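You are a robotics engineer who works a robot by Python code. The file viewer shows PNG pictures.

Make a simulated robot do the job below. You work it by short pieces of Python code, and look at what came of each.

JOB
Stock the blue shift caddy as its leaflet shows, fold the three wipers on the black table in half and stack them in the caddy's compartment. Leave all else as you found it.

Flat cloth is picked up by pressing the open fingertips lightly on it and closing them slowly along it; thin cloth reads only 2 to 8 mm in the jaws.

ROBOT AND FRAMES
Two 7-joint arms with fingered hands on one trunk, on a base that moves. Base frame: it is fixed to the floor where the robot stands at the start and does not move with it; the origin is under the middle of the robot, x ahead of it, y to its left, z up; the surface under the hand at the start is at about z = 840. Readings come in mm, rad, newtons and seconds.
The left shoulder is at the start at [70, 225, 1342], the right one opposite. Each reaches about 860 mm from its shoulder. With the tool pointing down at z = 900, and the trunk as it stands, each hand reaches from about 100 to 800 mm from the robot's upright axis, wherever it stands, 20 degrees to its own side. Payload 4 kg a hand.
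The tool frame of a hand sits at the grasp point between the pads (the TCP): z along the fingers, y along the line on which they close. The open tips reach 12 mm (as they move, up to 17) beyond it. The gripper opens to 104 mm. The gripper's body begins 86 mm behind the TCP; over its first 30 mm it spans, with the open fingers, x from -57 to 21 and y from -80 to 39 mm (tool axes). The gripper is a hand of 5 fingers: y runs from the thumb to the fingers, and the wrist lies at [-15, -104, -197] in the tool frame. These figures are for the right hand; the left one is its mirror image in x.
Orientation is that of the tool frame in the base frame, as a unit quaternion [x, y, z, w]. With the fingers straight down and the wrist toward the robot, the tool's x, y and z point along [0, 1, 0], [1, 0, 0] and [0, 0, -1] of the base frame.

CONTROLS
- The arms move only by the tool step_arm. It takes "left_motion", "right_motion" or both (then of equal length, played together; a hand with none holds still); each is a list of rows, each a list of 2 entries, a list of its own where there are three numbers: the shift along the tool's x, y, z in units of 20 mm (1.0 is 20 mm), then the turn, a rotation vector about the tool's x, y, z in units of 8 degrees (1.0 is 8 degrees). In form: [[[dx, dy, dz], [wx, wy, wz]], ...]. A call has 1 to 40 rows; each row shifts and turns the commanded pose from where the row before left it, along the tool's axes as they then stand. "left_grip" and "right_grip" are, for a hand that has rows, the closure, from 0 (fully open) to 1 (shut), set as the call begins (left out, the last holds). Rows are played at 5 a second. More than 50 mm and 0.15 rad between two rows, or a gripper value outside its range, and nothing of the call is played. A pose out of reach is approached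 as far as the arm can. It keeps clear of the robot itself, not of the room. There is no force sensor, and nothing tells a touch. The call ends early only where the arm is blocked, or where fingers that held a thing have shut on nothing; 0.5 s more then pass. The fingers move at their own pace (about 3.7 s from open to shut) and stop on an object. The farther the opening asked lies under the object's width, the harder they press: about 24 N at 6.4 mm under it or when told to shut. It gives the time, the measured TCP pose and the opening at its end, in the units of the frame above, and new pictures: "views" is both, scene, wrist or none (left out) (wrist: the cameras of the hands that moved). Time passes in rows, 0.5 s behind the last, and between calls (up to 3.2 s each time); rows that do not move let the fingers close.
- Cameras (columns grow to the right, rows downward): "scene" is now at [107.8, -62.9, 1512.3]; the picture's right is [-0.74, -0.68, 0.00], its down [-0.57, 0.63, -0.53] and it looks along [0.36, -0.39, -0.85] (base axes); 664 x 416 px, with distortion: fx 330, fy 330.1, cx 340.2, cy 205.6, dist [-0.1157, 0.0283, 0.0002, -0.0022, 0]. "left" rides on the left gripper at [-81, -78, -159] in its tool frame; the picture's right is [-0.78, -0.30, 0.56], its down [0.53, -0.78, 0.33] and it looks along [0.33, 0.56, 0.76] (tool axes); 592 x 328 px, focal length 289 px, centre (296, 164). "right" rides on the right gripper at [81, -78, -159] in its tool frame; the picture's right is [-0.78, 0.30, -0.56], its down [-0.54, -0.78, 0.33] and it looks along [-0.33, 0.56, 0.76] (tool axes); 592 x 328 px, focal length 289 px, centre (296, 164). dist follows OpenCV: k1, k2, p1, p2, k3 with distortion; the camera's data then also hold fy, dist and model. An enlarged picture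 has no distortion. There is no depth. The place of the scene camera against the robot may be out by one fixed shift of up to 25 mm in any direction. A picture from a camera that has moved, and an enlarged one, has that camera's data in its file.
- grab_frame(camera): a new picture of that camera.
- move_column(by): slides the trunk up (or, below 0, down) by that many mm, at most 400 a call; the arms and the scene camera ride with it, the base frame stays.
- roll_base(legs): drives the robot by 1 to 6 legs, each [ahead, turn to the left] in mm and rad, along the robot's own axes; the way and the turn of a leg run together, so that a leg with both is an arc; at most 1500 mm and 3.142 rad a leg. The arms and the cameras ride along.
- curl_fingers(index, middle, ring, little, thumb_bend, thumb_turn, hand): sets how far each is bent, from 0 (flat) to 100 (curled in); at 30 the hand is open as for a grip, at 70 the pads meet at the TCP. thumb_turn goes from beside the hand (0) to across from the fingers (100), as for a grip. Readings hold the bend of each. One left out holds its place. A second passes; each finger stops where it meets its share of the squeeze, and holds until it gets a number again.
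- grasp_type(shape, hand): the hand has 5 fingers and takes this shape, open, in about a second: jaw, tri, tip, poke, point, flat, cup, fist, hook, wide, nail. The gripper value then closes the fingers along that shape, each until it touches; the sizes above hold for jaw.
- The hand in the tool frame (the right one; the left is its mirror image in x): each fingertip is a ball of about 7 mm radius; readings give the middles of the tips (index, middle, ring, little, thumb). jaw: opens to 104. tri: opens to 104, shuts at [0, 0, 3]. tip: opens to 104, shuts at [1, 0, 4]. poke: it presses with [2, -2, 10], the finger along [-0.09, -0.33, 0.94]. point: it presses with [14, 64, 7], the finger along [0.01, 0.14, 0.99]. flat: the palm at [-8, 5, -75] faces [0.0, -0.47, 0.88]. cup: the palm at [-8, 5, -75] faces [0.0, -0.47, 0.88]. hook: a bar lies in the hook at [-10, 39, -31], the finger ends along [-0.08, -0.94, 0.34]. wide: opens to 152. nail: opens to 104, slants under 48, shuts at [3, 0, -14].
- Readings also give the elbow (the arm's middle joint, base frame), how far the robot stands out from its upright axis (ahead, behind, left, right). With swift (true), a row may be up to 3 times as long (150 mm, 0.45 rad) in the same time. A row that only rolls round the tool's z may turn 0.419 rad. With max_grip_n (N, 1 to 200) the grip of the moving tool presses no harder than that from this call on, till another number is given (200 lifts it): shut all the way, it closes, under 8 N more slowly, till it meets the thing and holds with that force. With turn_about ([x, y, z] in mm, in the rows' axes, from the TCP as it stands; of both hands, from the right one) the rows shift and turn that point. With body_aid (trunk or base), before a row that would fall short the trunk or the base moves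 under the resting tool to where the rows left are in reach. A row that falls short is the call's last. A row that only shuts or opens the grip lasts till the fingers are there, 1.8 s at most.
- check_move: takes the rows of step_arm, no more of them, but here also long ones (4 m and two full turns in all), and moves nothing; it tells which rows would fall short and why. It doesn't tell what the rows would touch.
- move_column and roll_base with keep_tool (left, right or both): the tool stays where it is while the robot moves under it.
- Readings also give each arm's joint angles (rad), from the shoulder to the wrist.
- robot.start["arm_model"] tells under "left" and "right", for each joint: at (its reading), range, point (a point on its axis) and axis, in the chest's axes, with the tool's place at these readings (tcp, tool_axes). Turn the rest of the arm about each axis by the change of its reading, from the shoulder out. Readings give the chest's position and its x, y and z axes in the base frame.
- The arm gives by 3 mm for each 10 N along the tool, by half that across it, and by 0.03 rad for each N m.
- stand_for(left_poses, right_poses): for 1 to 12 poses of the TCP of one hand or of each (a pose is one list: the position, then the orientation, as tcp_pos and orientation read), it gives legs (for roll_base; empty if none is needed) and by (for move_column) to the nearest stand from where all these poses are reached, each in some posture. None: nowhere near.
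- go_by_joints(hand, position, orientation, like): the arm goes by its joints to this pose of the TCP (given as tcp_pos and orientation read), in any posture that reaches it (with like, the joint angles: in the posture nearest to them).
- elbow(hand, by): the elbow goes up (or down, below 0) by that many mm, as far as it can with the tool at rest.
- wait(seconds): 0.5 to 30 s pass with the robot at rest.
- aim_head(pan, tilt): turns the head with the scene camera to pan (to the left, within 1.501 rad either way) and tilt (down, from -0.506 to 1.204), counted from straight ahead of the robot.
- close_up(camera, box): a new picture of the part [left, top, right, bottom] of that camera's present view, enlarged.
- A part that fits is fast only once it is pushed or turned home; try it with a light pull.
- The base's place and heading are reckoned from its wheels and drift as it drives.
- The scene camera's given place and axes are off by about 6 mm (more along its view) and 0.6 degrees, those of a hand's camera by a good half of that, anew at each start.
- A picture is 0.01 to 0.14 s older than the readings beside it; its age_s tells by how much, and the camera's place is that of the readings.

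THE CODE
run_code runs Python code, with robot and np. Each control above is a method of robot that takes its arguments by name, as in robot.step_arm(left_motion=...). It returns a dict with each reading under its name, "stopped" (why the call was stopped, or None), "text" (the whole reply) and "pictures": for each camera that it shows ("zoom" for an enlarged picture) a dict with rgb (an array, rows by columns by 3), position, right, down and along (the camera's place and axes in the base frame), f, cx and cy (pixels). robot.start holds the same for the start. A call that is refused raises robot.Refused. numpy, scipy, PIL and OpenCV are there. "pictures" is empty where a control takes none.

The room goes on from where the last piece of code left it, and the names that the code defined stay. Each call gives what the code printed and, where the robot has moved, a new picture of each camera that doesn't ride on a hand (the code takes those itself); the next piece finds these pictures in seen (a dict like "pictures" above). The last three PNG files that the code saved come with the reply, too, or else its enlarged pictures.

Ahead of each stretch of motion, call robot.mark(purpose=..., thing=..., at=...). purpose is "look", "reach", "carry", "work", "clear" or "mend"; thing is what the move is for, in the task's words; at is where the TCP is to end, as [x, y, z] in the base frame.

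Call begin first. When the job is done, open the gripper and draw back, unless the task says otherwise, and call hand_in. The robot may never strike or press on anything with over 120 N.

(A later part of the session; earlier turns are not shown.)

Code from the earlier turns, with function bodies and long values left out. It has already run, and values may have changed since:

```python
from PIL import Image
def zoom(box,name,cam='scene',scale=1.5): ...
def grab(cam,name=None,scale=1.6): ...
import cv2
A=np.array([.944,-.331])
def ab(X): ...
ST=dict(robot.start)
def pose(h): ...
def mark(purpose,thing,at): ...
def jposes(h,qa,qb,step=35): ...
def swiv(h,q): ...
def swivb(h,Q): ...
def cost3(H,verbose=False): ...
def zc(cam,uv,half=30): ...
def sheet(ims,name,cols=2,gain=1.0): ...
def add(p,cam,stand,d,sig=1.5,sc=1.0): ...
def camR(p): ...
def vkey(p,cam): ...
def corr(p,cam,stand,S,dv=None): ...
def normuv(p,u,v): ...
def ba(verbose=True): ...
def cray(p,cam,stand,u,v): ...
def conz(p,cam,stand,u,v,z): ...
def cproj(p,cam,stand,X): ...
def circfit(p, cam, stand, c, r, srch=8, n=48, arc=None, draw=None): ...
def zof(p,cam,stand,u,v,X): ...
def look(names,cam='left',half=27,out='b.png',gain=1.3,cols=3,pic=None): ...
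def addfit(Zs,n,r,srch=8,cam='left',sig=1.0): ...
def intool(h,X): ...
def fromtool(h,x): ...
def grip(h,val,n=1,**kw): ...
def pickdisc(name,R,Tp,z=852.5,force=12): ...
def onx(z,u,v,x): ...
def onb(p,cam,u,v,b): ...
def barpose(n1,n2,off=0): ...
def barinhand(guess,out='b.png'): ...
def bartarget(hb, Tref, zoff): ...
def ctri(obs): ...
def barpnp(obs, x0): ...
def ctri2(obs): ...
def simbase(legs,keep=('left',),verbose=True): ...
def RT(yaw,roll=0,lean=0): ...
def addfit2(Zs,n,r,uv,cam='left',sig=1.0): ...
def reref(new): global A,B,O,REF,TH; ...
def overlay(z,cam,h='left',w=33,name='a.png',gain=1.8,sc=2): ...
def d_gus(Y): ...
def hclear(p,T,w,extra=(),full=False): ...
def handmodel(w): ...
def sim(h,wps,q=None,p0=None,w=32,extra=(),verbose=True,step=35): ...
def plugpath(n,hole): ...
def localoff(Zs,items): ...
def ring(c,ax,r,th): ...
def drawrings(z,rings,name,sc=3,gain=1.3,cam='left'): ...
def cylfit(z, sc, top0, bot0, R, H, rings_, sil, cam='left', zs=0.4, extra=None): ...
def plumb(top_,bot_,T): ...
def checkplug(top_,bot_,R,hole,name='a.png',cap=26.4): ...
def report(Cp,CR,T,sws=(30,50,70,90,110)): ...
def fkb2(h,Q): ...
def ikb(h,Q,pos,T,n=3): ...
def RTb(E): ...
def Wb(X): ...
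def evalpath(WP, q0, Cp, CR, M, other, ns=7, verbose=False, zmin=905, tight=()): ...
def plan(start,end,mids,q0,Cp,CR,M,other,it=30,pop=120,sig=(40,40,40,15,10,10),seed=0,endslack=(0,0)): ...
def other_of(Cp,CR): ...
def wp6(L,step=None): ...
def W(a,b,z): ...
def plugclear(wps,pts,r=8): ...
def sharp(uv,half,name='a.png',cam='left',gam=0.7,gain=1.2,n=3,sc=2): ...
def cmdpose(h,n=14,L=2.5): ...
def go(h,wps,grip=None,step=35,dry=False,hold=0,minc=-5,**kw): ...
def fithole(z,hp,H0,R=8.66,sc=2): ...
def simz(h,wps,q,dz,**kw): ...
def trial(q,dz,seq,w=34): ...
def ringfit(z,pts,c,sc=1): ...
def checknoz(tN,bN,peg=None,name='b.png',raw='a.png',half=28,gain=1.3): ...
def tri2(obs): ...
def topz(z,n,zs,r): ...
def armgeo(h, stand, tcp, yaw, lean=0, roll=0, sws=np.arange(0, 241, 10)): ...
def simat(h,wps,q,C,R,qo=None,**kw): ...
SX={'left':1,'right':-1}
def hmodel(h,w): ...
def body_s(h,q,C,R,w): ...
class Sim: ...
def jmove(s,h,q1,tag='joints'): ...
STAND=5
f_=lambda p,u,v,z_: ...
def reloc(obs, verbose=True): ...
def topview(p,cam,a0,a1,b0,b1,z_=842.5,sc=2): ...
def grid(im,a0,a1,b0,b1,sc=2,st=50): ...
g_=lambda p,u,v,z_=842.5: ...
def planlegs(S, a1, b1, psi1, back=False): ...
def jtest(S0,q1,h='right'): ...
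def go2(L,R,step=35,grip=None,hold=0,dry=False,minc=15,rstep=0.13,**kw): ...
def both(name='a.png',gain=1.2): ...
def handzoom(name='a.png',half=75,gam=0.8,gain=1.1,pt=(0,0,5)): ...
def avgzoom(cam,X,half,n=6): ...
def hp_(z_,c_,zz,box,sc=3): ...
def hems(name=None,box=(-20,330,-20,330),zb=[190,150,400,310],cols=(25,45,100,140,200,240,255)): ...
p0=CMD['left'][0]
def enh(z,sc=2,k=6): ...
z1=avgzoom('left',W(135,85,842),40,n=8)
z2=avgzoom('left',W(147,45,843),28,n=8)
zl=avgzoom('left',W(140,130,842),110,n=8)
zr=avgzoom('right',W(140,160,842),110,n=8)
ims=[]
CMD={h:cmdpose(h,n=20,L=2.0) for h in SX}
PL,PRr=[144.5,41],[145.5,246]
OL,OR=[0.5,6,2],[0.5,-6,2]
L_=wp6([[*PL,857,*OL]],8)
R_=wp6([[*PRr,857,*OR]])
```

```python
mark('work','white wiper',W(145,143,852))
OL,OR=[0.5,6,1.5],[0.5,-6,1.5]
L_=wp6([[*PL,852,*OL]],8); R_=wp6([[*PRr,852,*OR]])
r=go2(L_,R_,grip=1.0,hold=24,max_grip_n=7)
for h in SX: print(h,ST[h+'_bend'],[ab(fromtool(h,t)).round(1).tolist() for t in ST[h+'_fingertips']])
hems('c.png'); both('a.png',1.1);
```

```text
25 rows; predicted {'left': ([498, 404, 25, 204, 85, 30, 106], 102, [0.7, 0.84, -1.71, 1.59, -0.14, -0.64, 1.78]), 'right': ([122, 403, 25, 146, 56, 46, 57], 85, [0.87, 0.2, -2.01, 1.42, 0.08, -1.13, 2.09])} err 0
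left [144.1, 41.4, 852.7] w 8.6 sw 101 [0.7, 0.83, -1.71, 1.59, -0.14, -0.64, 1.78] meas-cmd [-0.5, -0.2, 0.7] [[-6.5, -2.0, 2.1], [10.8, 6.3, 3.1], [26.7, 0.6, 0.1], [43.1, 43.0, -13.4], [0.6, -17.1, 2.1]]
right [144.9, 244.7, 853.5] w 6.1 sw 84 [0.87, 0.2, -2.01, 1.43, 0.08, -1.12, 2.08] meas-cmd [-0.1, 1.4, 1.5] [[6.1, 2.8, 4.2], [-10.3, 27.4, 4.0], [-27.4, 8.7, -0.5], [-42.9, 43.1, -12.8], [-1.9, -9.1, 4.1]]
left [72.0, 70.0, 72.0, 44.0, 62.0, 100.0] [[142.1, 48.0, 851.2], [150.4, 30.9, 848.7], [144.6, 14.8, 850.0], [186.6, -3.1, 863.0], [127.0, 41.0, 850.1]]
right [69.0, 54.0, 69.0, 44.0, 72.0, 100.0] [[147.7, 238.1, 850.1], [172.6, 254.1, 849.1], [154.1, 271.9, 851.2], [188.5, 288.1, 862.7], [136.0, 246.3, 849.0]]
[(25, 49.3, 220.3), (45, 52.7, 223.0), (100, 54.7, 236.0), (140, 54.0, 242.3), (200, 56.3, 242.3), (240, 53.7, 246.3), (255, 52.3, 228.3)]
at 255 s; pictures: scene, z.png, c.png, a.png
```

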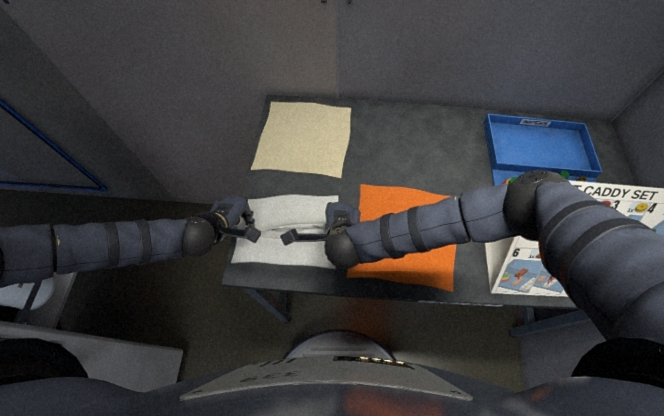

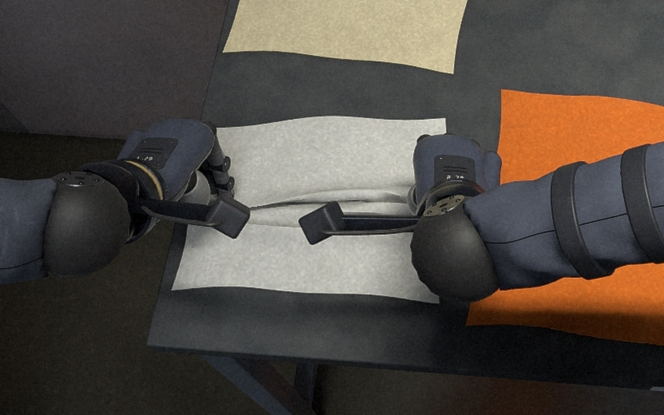

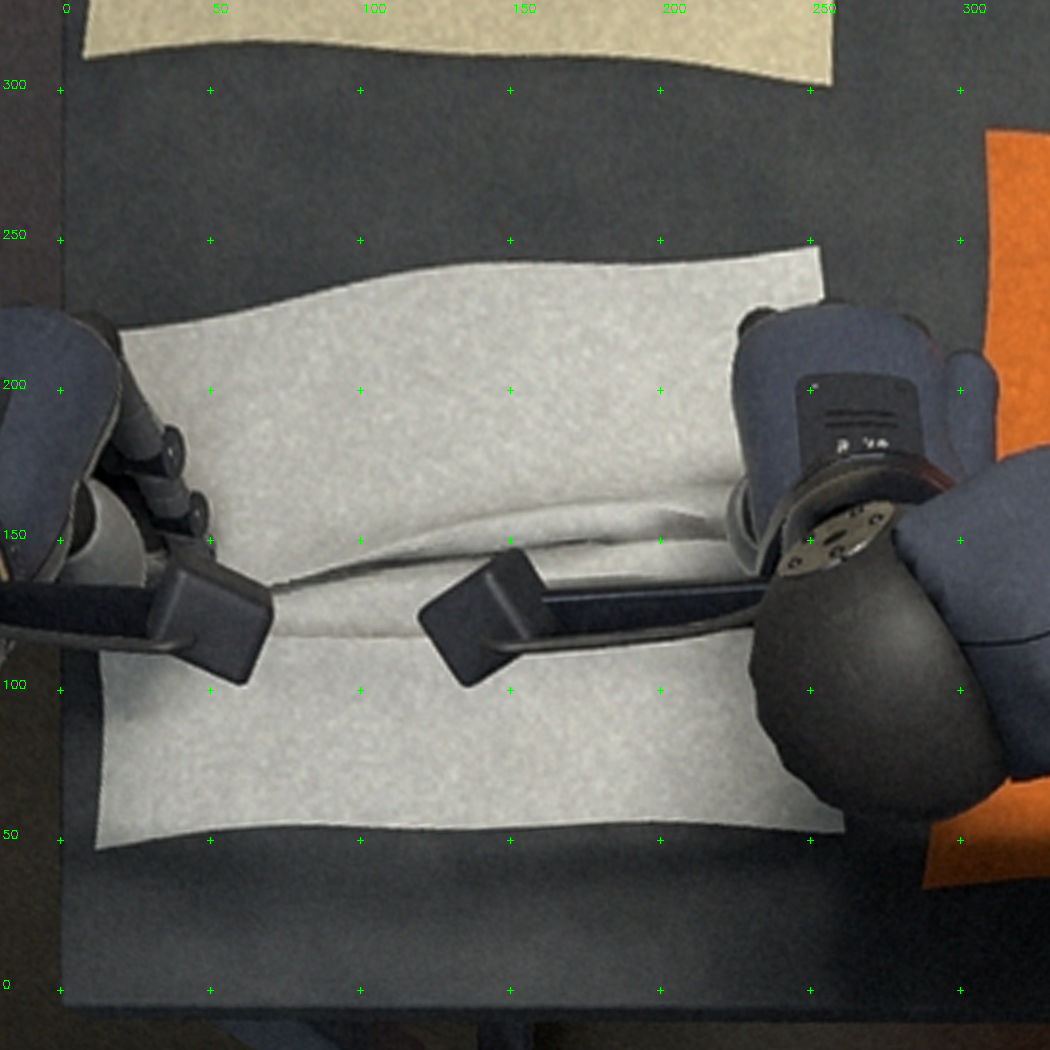

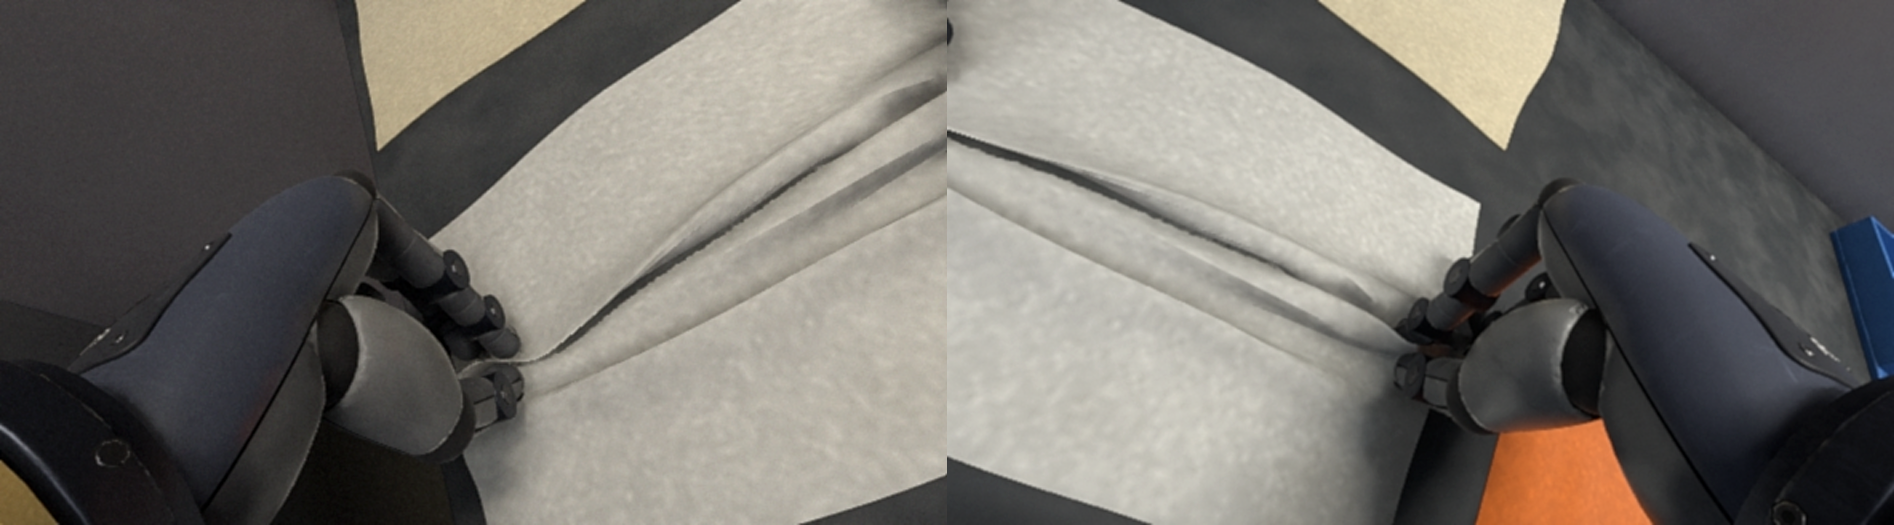

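```python
ims=[]
for h in SX:
    z=avgzoom(h,fromtool(h,(0,-3,3)),36,n=4); ims.append(cv2.resize(np.clip((z['rgb']/255)**0.65*255*1.15,0,255).astype('uint8'),None,fx=1.6,fy=1.6,interpolation=cv2.INTER_CUBIC))
sheet(ims,'a.png',cols=2)
zz=zoom([215,195,345,276],'b.png',scale=2)
```

```text
at 255 s; pictures: a.png, b.png
```

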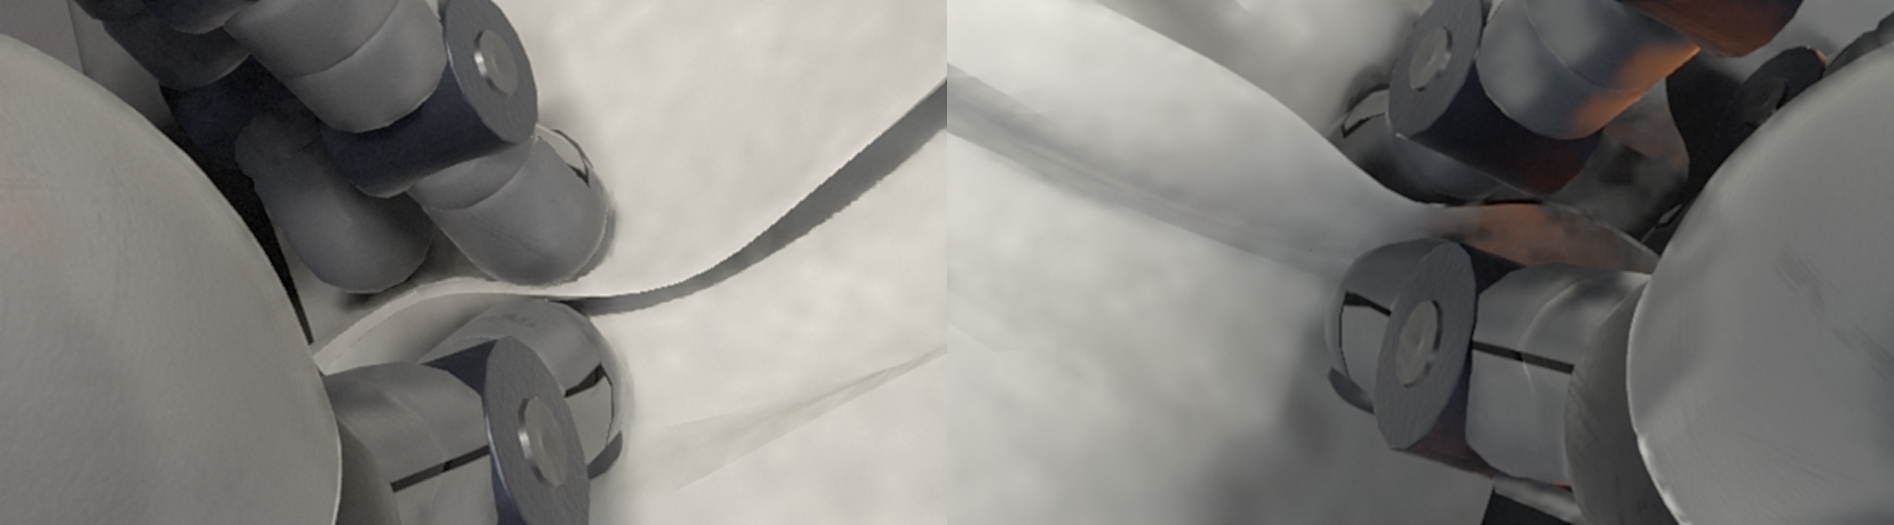

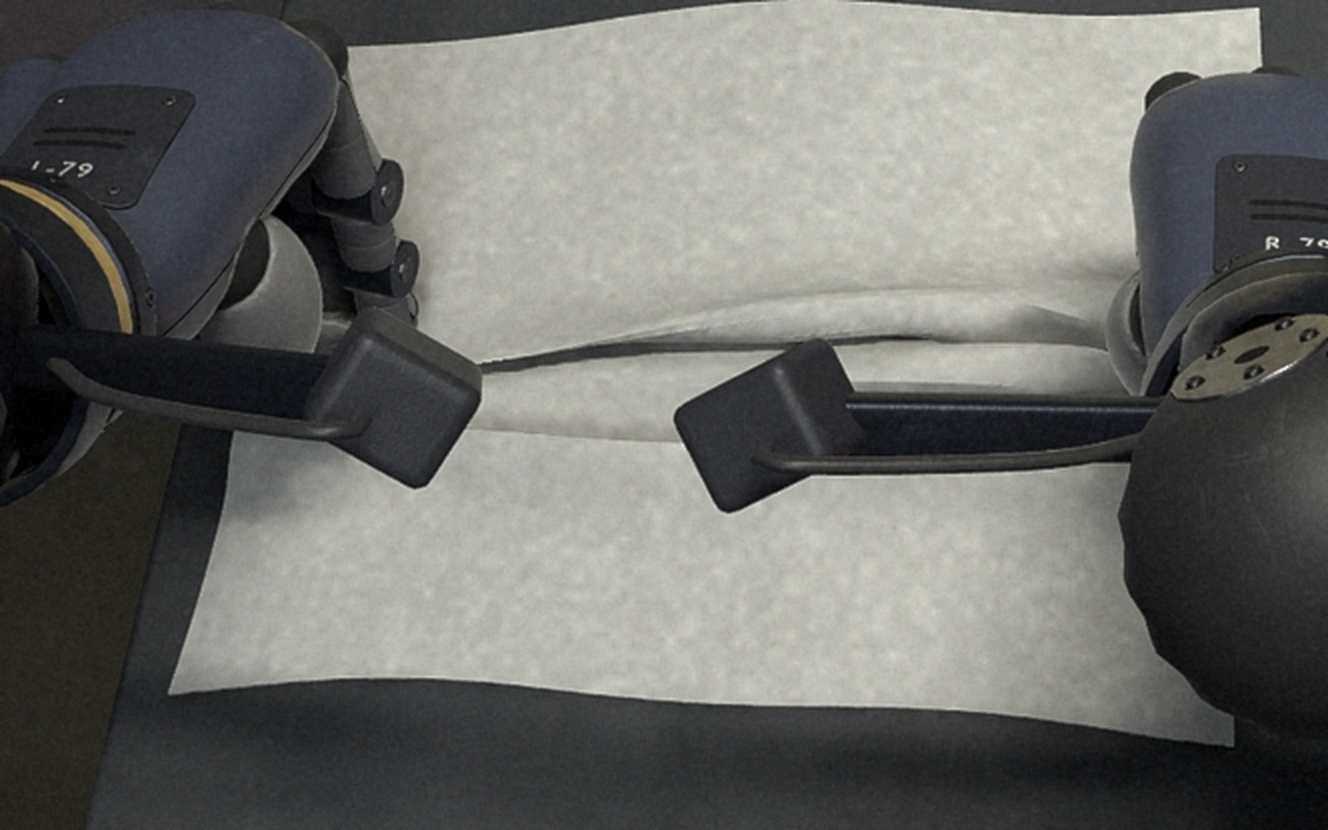

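```python
mark('carry','white wiper',W(145,143,990))
L_=wp6([[144.5,42,865,*OL]],7)+wp6([[144.5,42,990,*OL]],18); R_=wp6([[145.5,245,865,*OR],[145.5,245,990,*OR]])
r=go2(L_,R_,max_grip_n=15)
both('a.png',1.1)
zz=zoom([190,150,400,310],'b.png',scale=2)
```

```text
9 rows; predicted {'left': ([498, 401, 23, 205, 49, 31, 86], 100, [0.96, 1.06, -1.74, 2.03, 0.17, -0.84, 1.57]), 'right': ([120, 401, 23, 149, 57, 47, 30], 84, [1.08, 0.31, -1.91, 1.86, 0.27, -1.4, 1.98])} err 0
left [144.1, 42.8, 990.4] w 3.6 sw 99 [0.94, 1.06, -1.72, 2.03, 0.17, -0.85, 1.55] meas-cmd [-0.7, -0.6, 0.4] [[-3.0, -0.8, 1.8], [11.5, 0.9, 2.2], [26.6, -1.2, 0.0], [42.1, 41.4, -11.5], [2.6, -14.9, 2.4]]
right [146.1, 245.1, 989.9] w 3.0 sw 84 [1.09, 0.31, -1.91, 1.86, 0.28, -1.39, 1.98] meas-cmd [0.5, -0.3, -0.1] [[5.4, -5.3, 0.8], [-10.0, 22.1, 3.0], [-27.4, 7.4, -0.2], [-43.1, 33.0, -11.6], [-8.1, 8.0, -3.4]]
at 259 s; pictures: scene, a.png, b.png
```

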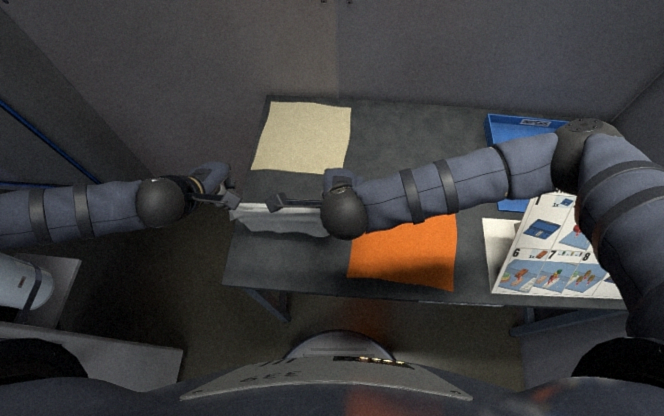

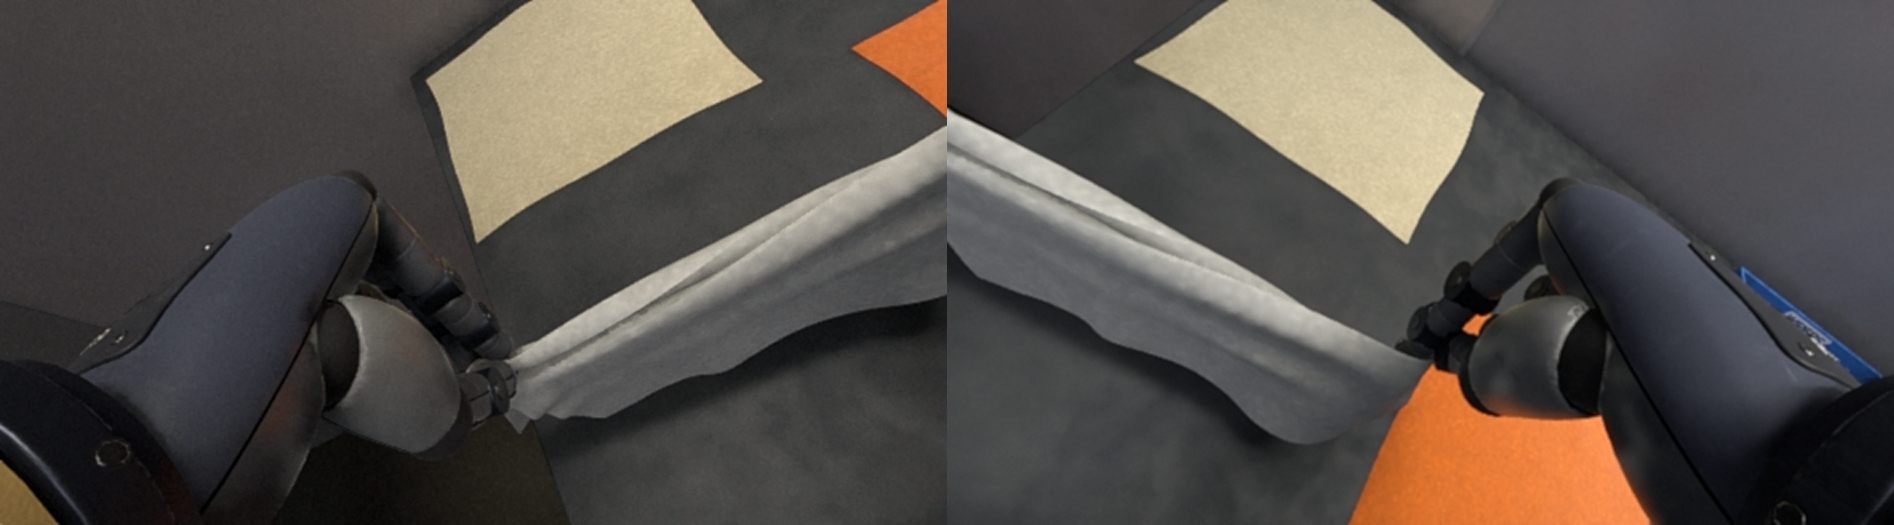

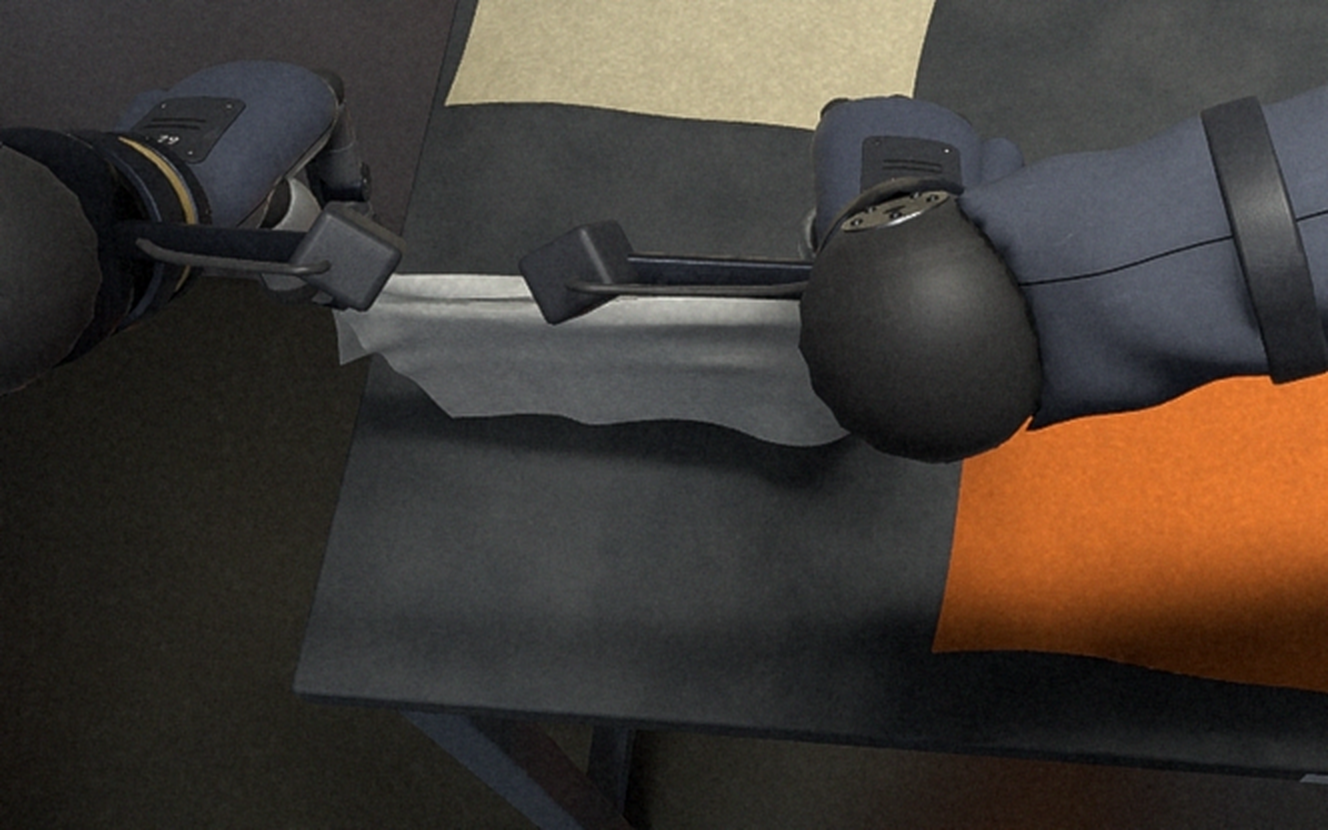

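```python
pl_,pr_=grab('left'),grab('right')
def T3(obs): 
    rays=[cray(p,c,STAND,u,v) for p,c,u,v in obs]; X=tri2(rays); return ab(X).round().tolist(),round(max(np.linalg.norm(np.cross(X-o_,d/np.linalg.norm(d))) for o_,d in rays),1)
print(T3([(zz,'scene',452/2,417/2),(pl_,'left',605/1.6,418/1.6)]))
print(T3([(zz,'scene',340/2,365/2),(pl_,'left',521/1.6,432/1.6)]))
print(T3([(zz,'scene',452/2,417/2),(pr_,'right',(982-947)/1.6,278/1.6)]))
print(T3([(zz,'scene',800/2,447/2),(pr_,'right',(1300-947)/1.6,443/1.6)]))
print(T3([(pl_,'left',742/1.6,367/1.6),(pr_,'right',(1115-947)/1.6,340/1.6)]))
def ona(p,c,u,v,a_):
    o_,d=cray(p,c,STAND,u,v); n=np.r_[A,0]; X=o_+d*((W(a_,0,0)-o_)@n)/(d@n); return ab(X).round().tolist()
for a_ in (130,140): print([ona(zz,'scene',u/2,v/2,a_) for u,v in ((340,365),(380,352),(452,417),(600,422),(720,425),(800,447))])
ims=[]
for h in SX:
    z=avgzoom(h,fromtool(h,(0,-8,12)),50,n=4); ims.append(cv2.resize(np.clip((z['rgb']/255)**0.65*255*1.15,0,255).astype('uint8'),None,fx=1.6,fy=1.6,interpolation=cv2.INTER_CUBIC))
sheet(ims,'a.png',cols=2)
```

```text
([133.0, 48.0, 841.0], np.float64(1.0))
([133.0, 9.0, 896.0], np.float64(1.3))
([129.0, 50.0, 848.0], np.float64(1.2))
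([104.0, 227.0, 918.0], np.float64(4.7))
([119.0, 131.0, 891.0], np.float64(0.8))
[[130.0, 11.0, 903.0], [130.0, 34.0, 921.0], [130.0, 49.0, 848.0], [130.0, 122.0, 854.0], [130.0, 181.0, 861.0], [130.0, 218.0, 839.0]]
[[140.0, 1.0, 879.0], [140.0, 25.0, 898.0], [140.0, 41.0, 822.0], [140.0, 117.0, 829.0], [140.0, 177.0, 836.0], [140.0, 215.0, 813.0]]
at 259 s; pictures: a.png
```

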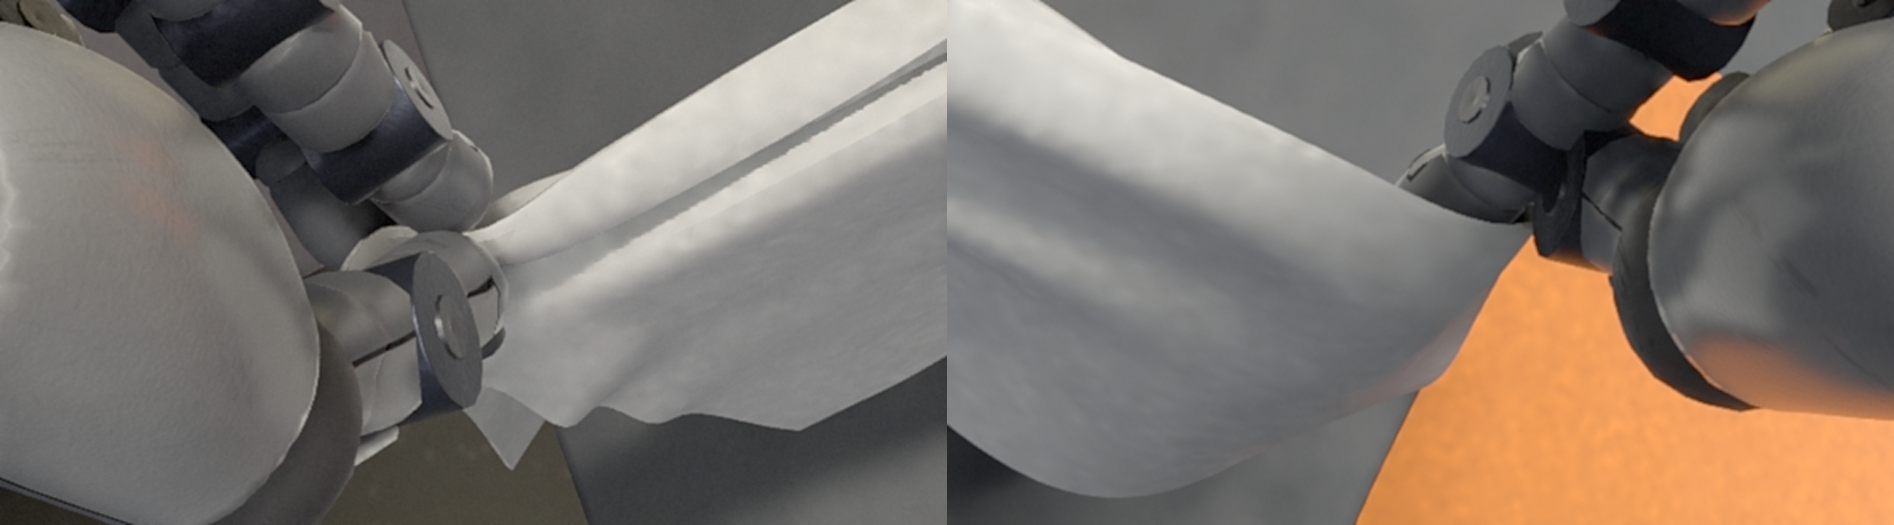

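```python
mark('mend','white wiper',W(262,140,866))
path=[(180,980),(215,945),(243,900),(258,872),(266,865)]
L_=wp6([[a_,40,z_,*OL] for a_,z_ in path],16); R_=wp6([[a_+1,242,z_,*OR] for a_,z_ in path])
r=go2(L_,R_)
both('a.png',1.1)
r=go2(L_[-1:],R_[-1:],grip=1-32/104,hold=5)
L_=wp6([[268,40,885,*OL],[200,40,935,*OL]],25); R_=wp6([[269,243,885,*OR],[200,262,935,*OR]])
r=go2(L_,R_)
pl_,pr_=both('b.png',1.1)
zz=zoom([190,150,400,310],'z.png',scale=2)
sheet([grid(topview(p,c,40,330,-20,330,sc=1.8),40,330,-20,330,sc=1.8) for p,c in ((pl_,'left'),(zz,'scene'),(pr_,'right'))],'c.png',cols=3)
```

```text
14 rows; predicted {'left': ([495, 281, 22, 219, 55, 24, 88], 100, [0.89, 0.64, -1.72, 1.23, 0.25, -0.46, 1.5]), 'right': ([133, 280, 22, 174, 52, 33, 36], 91, [0.96, 0.12, -1.92, 1.08, 0.28, -0.85, 1.86])} err 0
left [266.3, 40.6, 864.9] w 3.4 sw 101 [0.9, 0.64, -1.74, 1.24, 0.24, -0.47, 1.51] meas-cmd [0.1, -0.7, -0.1] [[-3.0, -0.8, 1.8], [11.5, 0.9, 2.2], [26.6, -1.2, 0.0], [42.1, 41.4, -11.5], [2.6, -14.9, 2.4]]
right [266.9, 241.1, 864.8] w 2.9 sw 91 [0.96, 0.12, -1.92, 1.08, 0.28, -0.84, 1.85] meas-cmd [0.2, 0.9, -0.2] [[5.4, -5.3, 0.8], [-10.0, 22.1, 3.0], [-27.4, 7.4, -0.2], [-42.9, 17.4, -11.8], [-8.1, 8.0, -3.4]]
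6 rows; predicted {'left': ([497, 274, 22, 253, 83, 25, 124], 101, [0.9, 0.64, -1.74, 1.24, 0.24, -0.46, 1.52]), 'right': ([138, 273, 22, 185, 52, 33, 85], 91, [0.96, 0.12, -1.91, 1.08, 0.28, -0.85, 1.86])} err 0
left [266.1, 40.3, 865.2] w 33.4 sw 100 [0.9, 0.64, -1.74, 1.24, 0.24, -0.47, 1.52] meas-cmd [-0.0, -0.3, 0.2] [[-6.1, 23.8, 4.2], [10.8, 22.7, 4.4], [28.2, 24.1, 0.6], [41.4, 24.7, -12.0], [0.0, -24.2, 3.4]]
right [266.7, 241.2, 865.2] w 31.5 sw 91 [0.96, 0.12, -1.92, 1.08, 0.28, -0.84, 1.85] meas-cmd [0.0, 0.9, 0.2] [[6.1, 22.8, 4.5], [-10.9, 22.6, 4.4], [-28.2, 22.8, 0.5], [-43.5, 26.1, -12.0], [0.3, -24.1, 2.8]]
5 rows; predicted {'left': ([495, 272, 23, 244, 80, 25, 101], 100, [0.93, 0.89, -1.73, 1.72, 0.19, -0.69, 1.55]), 'right': ([128, 271, 23, 189, 56, 35, 54], 89, [1.04, 0.32, -1.92, 1.61, 0.24, -1.16, 1.93])} err 0
left [199.7, 40.9, 935.4] w 33.4 sw 100 [0.93, 0.89, -1.74, 1.72, 0.18, -0.7, 1.56] meas-cmd [-0.5, -0.7, 0.4] [[-6.1, 23.8, 4.2], [10.8, 22.7, 4.4], [28.2, 24.1, 0.6], [41.4, 24.7, -12.0], [0.0, -24.2, 3.4]]
right [200.2, 261.5, 935.5] w 31.5 sw 89 [1.05, 0.31, -1.93, 1.61, 0.25, -1.15, 1.94] meas-cmd [0.3, 0.5, 0.5] [[6.1, 22.8, 4.5], [-10.9, 22.6, 4.4], [-28.2, 22.8, 0.5], [-43.5, 26.1, -12.0], [0.3, -24.1, 2.8]]
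at 266 s; pictures: scene, b.png, z.png, c.png
```

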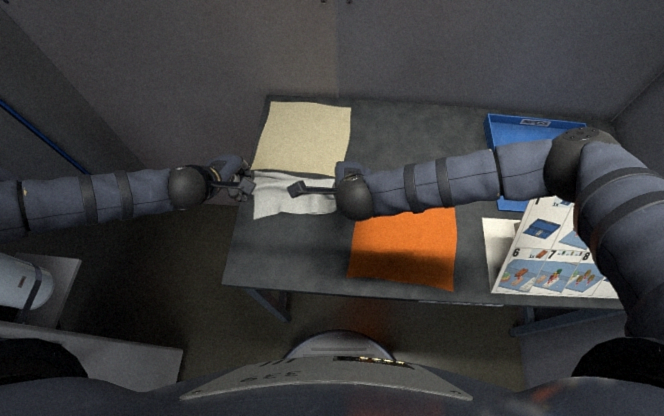

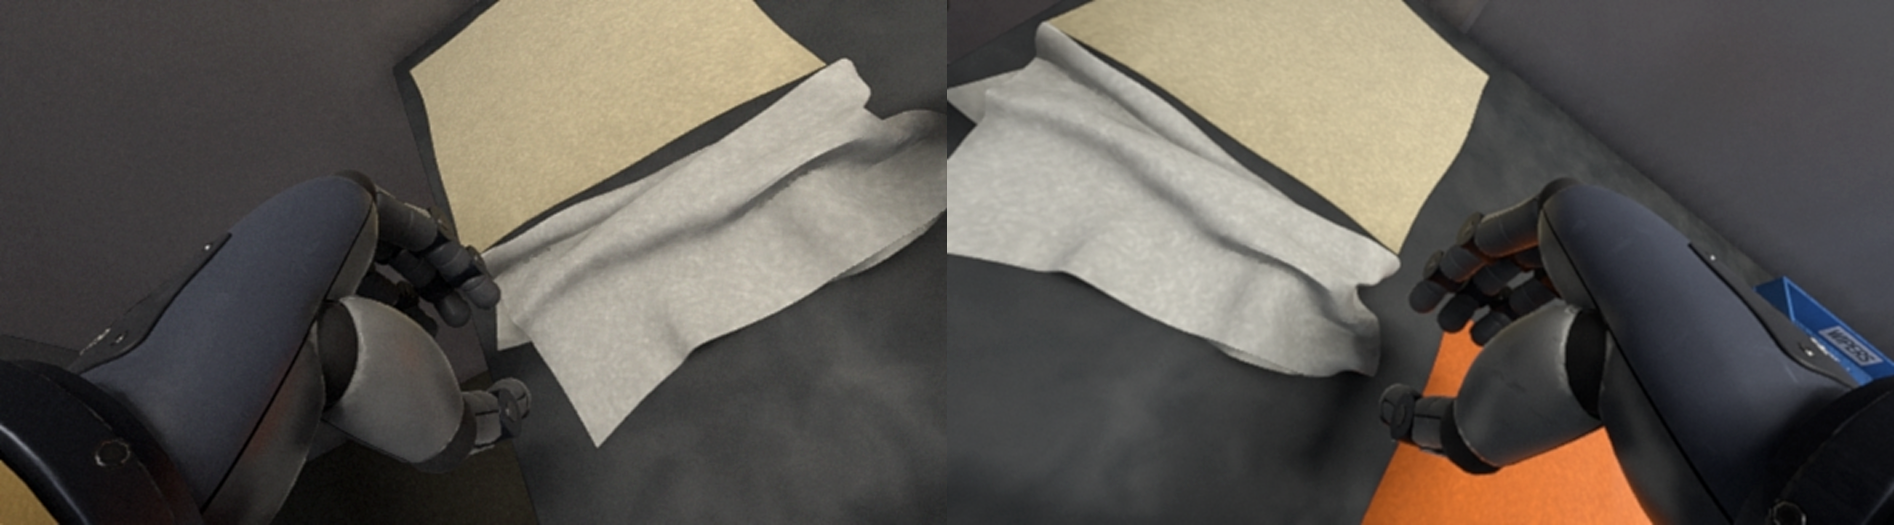

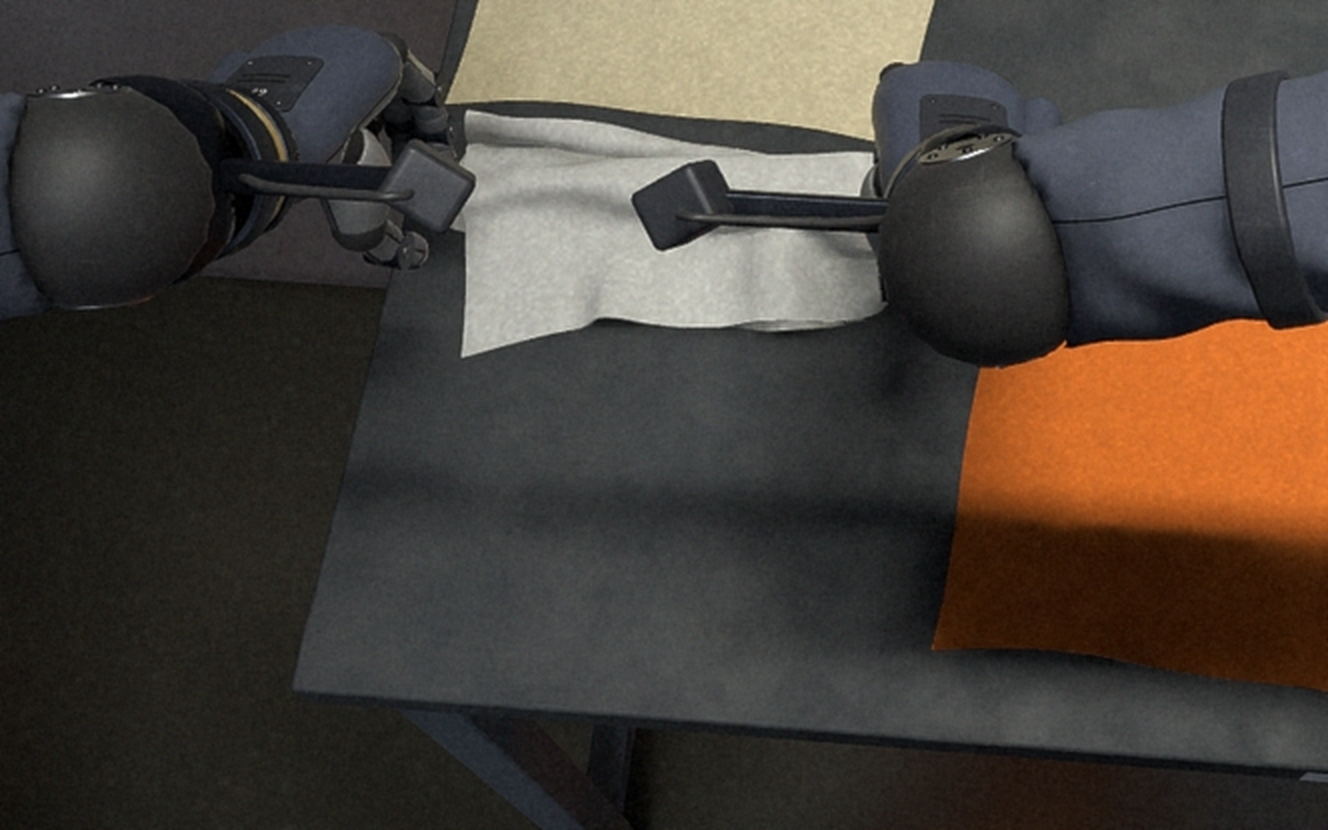

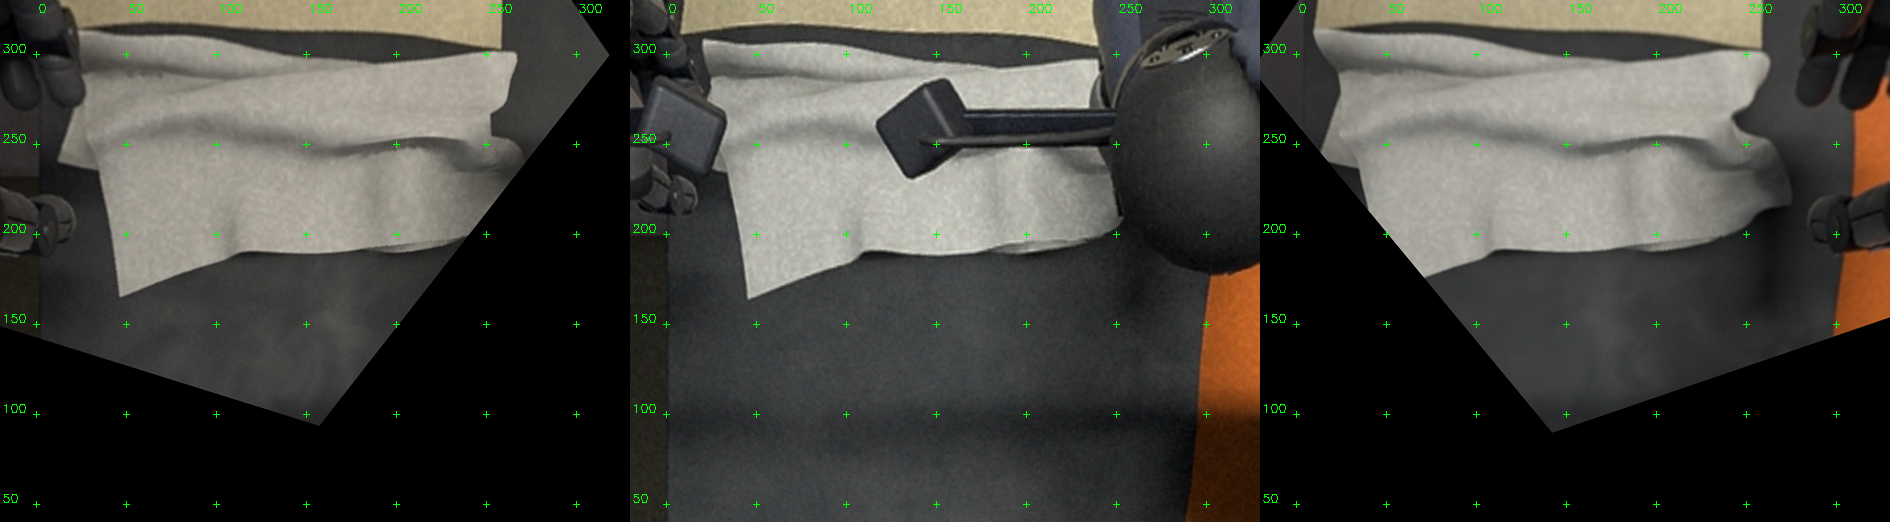

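```python
z1=avgzoom('right',W(235,240,850),62,n=4); Image.fromarray(cv2.resize(np.clip((z1['rgb']/255)**0.7*255*1.15,0,255).astype('uint8'),None,fx=2,fy=2,interpolation=cv2.INTER_CUBIC)).save('a.png')
z2=avgzoom('left',W(235,220,850),62,n=4); Image.fromarray(cv2.resize(np.clip((z2['rgb']/255)**0.7*255*1.15,0,255).astype('uint8'),None,fx=2,fy=2,interpolation=cv2.INTER_CUBIC)).save('b.png')
z3=zoom([290,168,360,225],'c.png',scale=2)
```

```text
at 266 s; pictures: a.png, b.png, c.png
```

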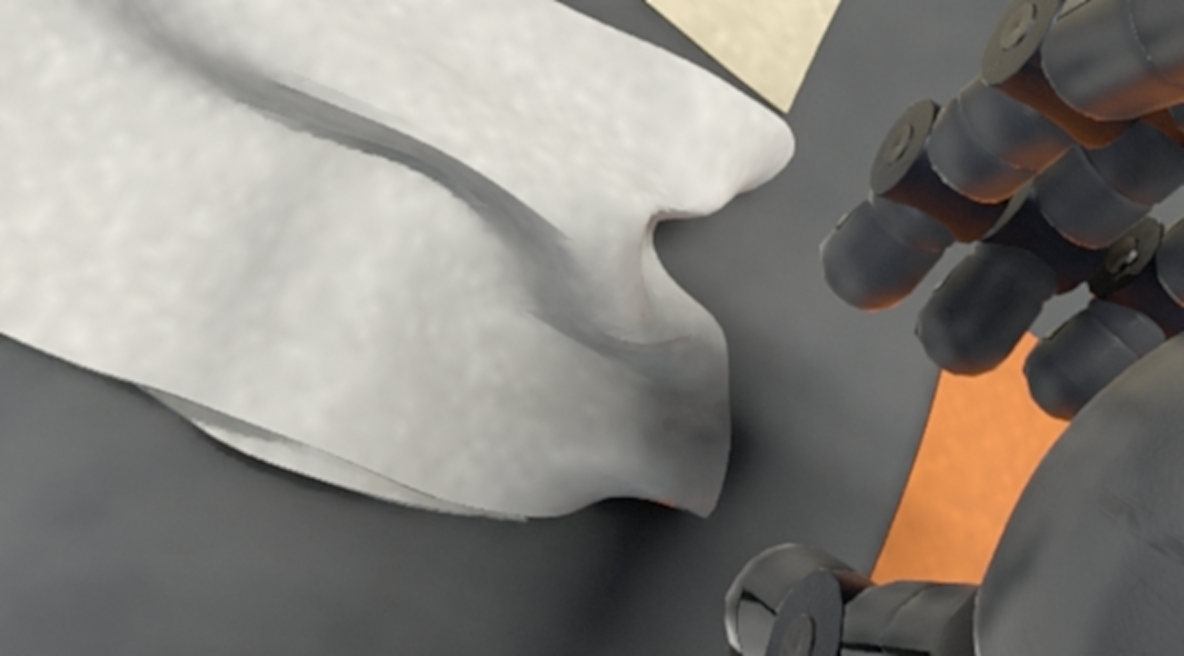

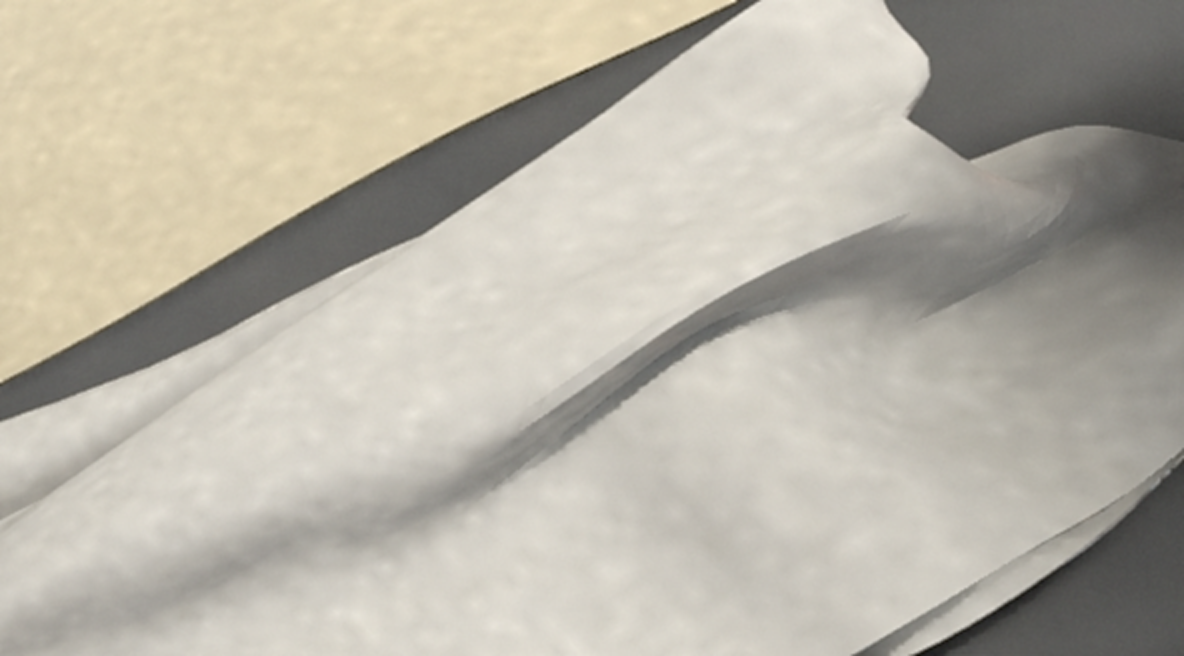

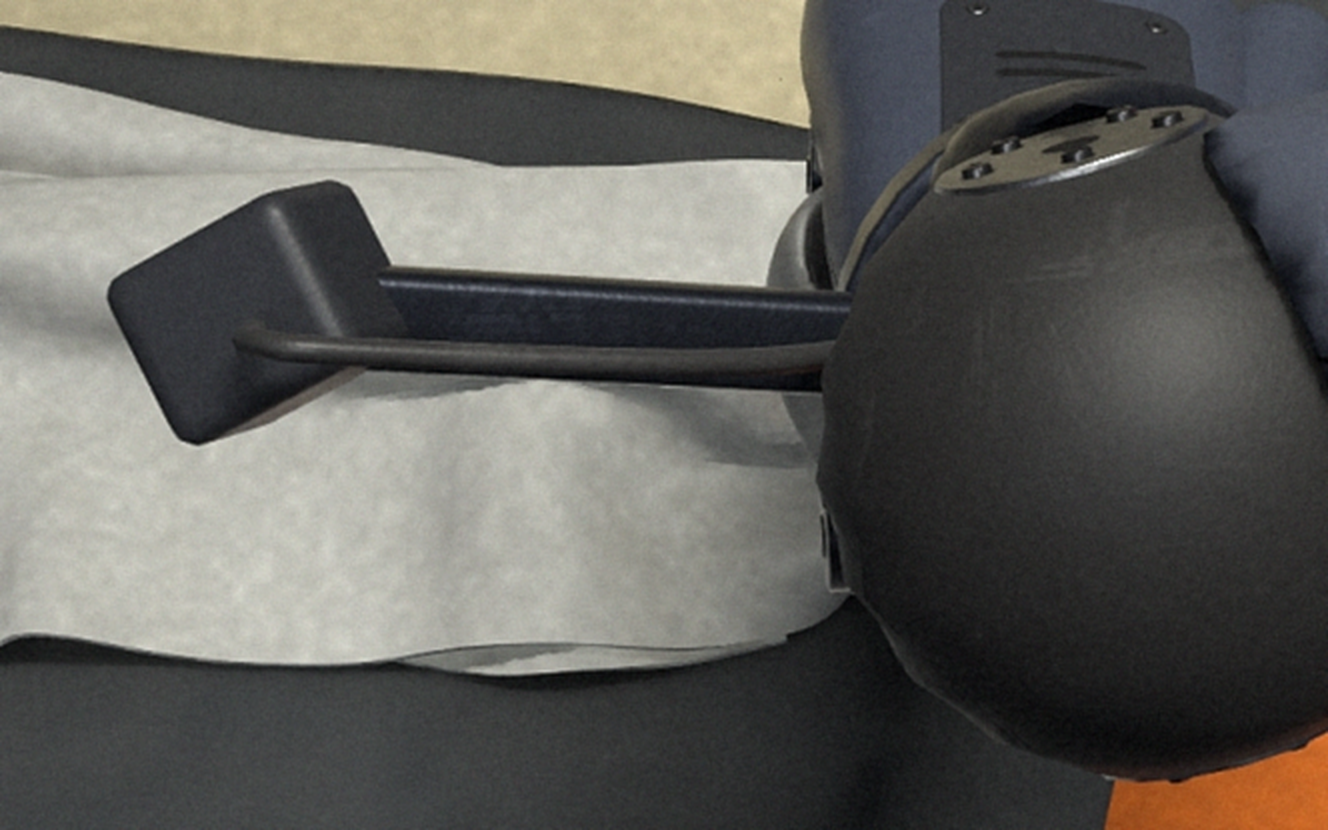

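```python
print(ab(conz(z1,'right',STAND,708/2,517/2,842.5)),ab(conz(pl_,'left',STAND,598/1.6,447/1.6,842)))
CMD={h:cmdpose(h,n=24,L=2.0) for h in SX}
th=np.array([0.2,-24,3.0]); Tt=RT(0,-3,14)
tp=lambda a_,b_,z_,T=Tt,s_=None: (W(a_,b_,z_)-T@th,T)+((s_,) if s_ else ())
Lh=wp6([[194,52,900,8,4,1.5]])[0]; Lh2=wp6([[194,52,880,8,4,1.5]])[0]
L_=[Lh+(22,),Lh2+(8,)]; R_=[tp(219.5,264,872),tp(219.5,264,847.8)]
go2(L_,R_,dry=True)
r=go2(L_,R_)
print(ab(fromtool('right',ST['right_fingertips'][4])))
handzoom('a.png',half=60)
```

```text
[216.9 275.4 842.5] [164.9  47.  842. ]
cmd-meas [-0.09, 0.27, 0.02] [-0.17, 0.18, 0.03] res 0.48 24
cmd-meas [-0.14, 0.14, -0.01] [-0.23, -0.12, -0.09] res 0.38 24
8 rows; predicted {'left': ([467, 342, 22, 220, 81, 33, 86], 95, [0.8, 0.76, -1.7, 1.58, 0.05, -0.8, 1.72]), 'right': ([123, 307, 22, 167, 55, 44, 55], 90, [0.89, 0.15, -2.0, 1.19, -0.07, -1.07, 2.11])} err 0
every row is in reach
left fingertips at the last pose, as now bent (base frame): [[655.0, 381.0, 877.0], [658.0, 398.0, 875.0], [662.0, 415.0, 878.0], [666.0, 429.0, 889.0], [610.0, 397.0, 876.0]]
right fingertips at the last pose, as now bent (base frame): [[630.0, 175.0, 858.0], [625.0, 158.0, 857.0], [618.0, 143.0, 860.0], [613.0, 128.0, 872.0], [585.0, 184.0, 847.0]]
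8 rows; predicted {'left': ([467, 342, 22, 220, 81, 33, 86], 95, [0.8, 0.76, -1.7, 1.58, 0.05, -0.8, 1.72]), 'right': ([123, 307, 22, 167, 55, 44, 55], 90, [0.89, 0.15, -2.0, 1.19, -0.07, -1.07, 2.11])} err 0
left [195.1, 52.5, 880.0] w 33.4 sw 94 [0.78, 0.75, -1.68, 1.57, 0.05, -0.79, 1.71] meas-cmd [0.8, -0.8, 0.0] [[-6.1, 23.8, 4.2], [10.8, 22.7, 4.4], [28.2, 24.1, 0.6], [41.4, 24.7, -12.0], [0.0, -24.2, 3.4]]
right [241.2, 264.4, 858.6] w 33.6 sw 90 [0.88, 0.16, -1.99, 1.2, -0.07, -1.06, 2.09] meas-cmd [-0.8, 0.3, 2.1] [[6.1, 22.8, 4.5], [-10.9, 22.6, 4.4], [-28.2, 22.8, 0.5], [-43.5, 26.1, -12.0], [-0.2, -24.1, 2.1]]
[218.3 264.5 850.9]
at 269 s; pictures: scene, a.png
```

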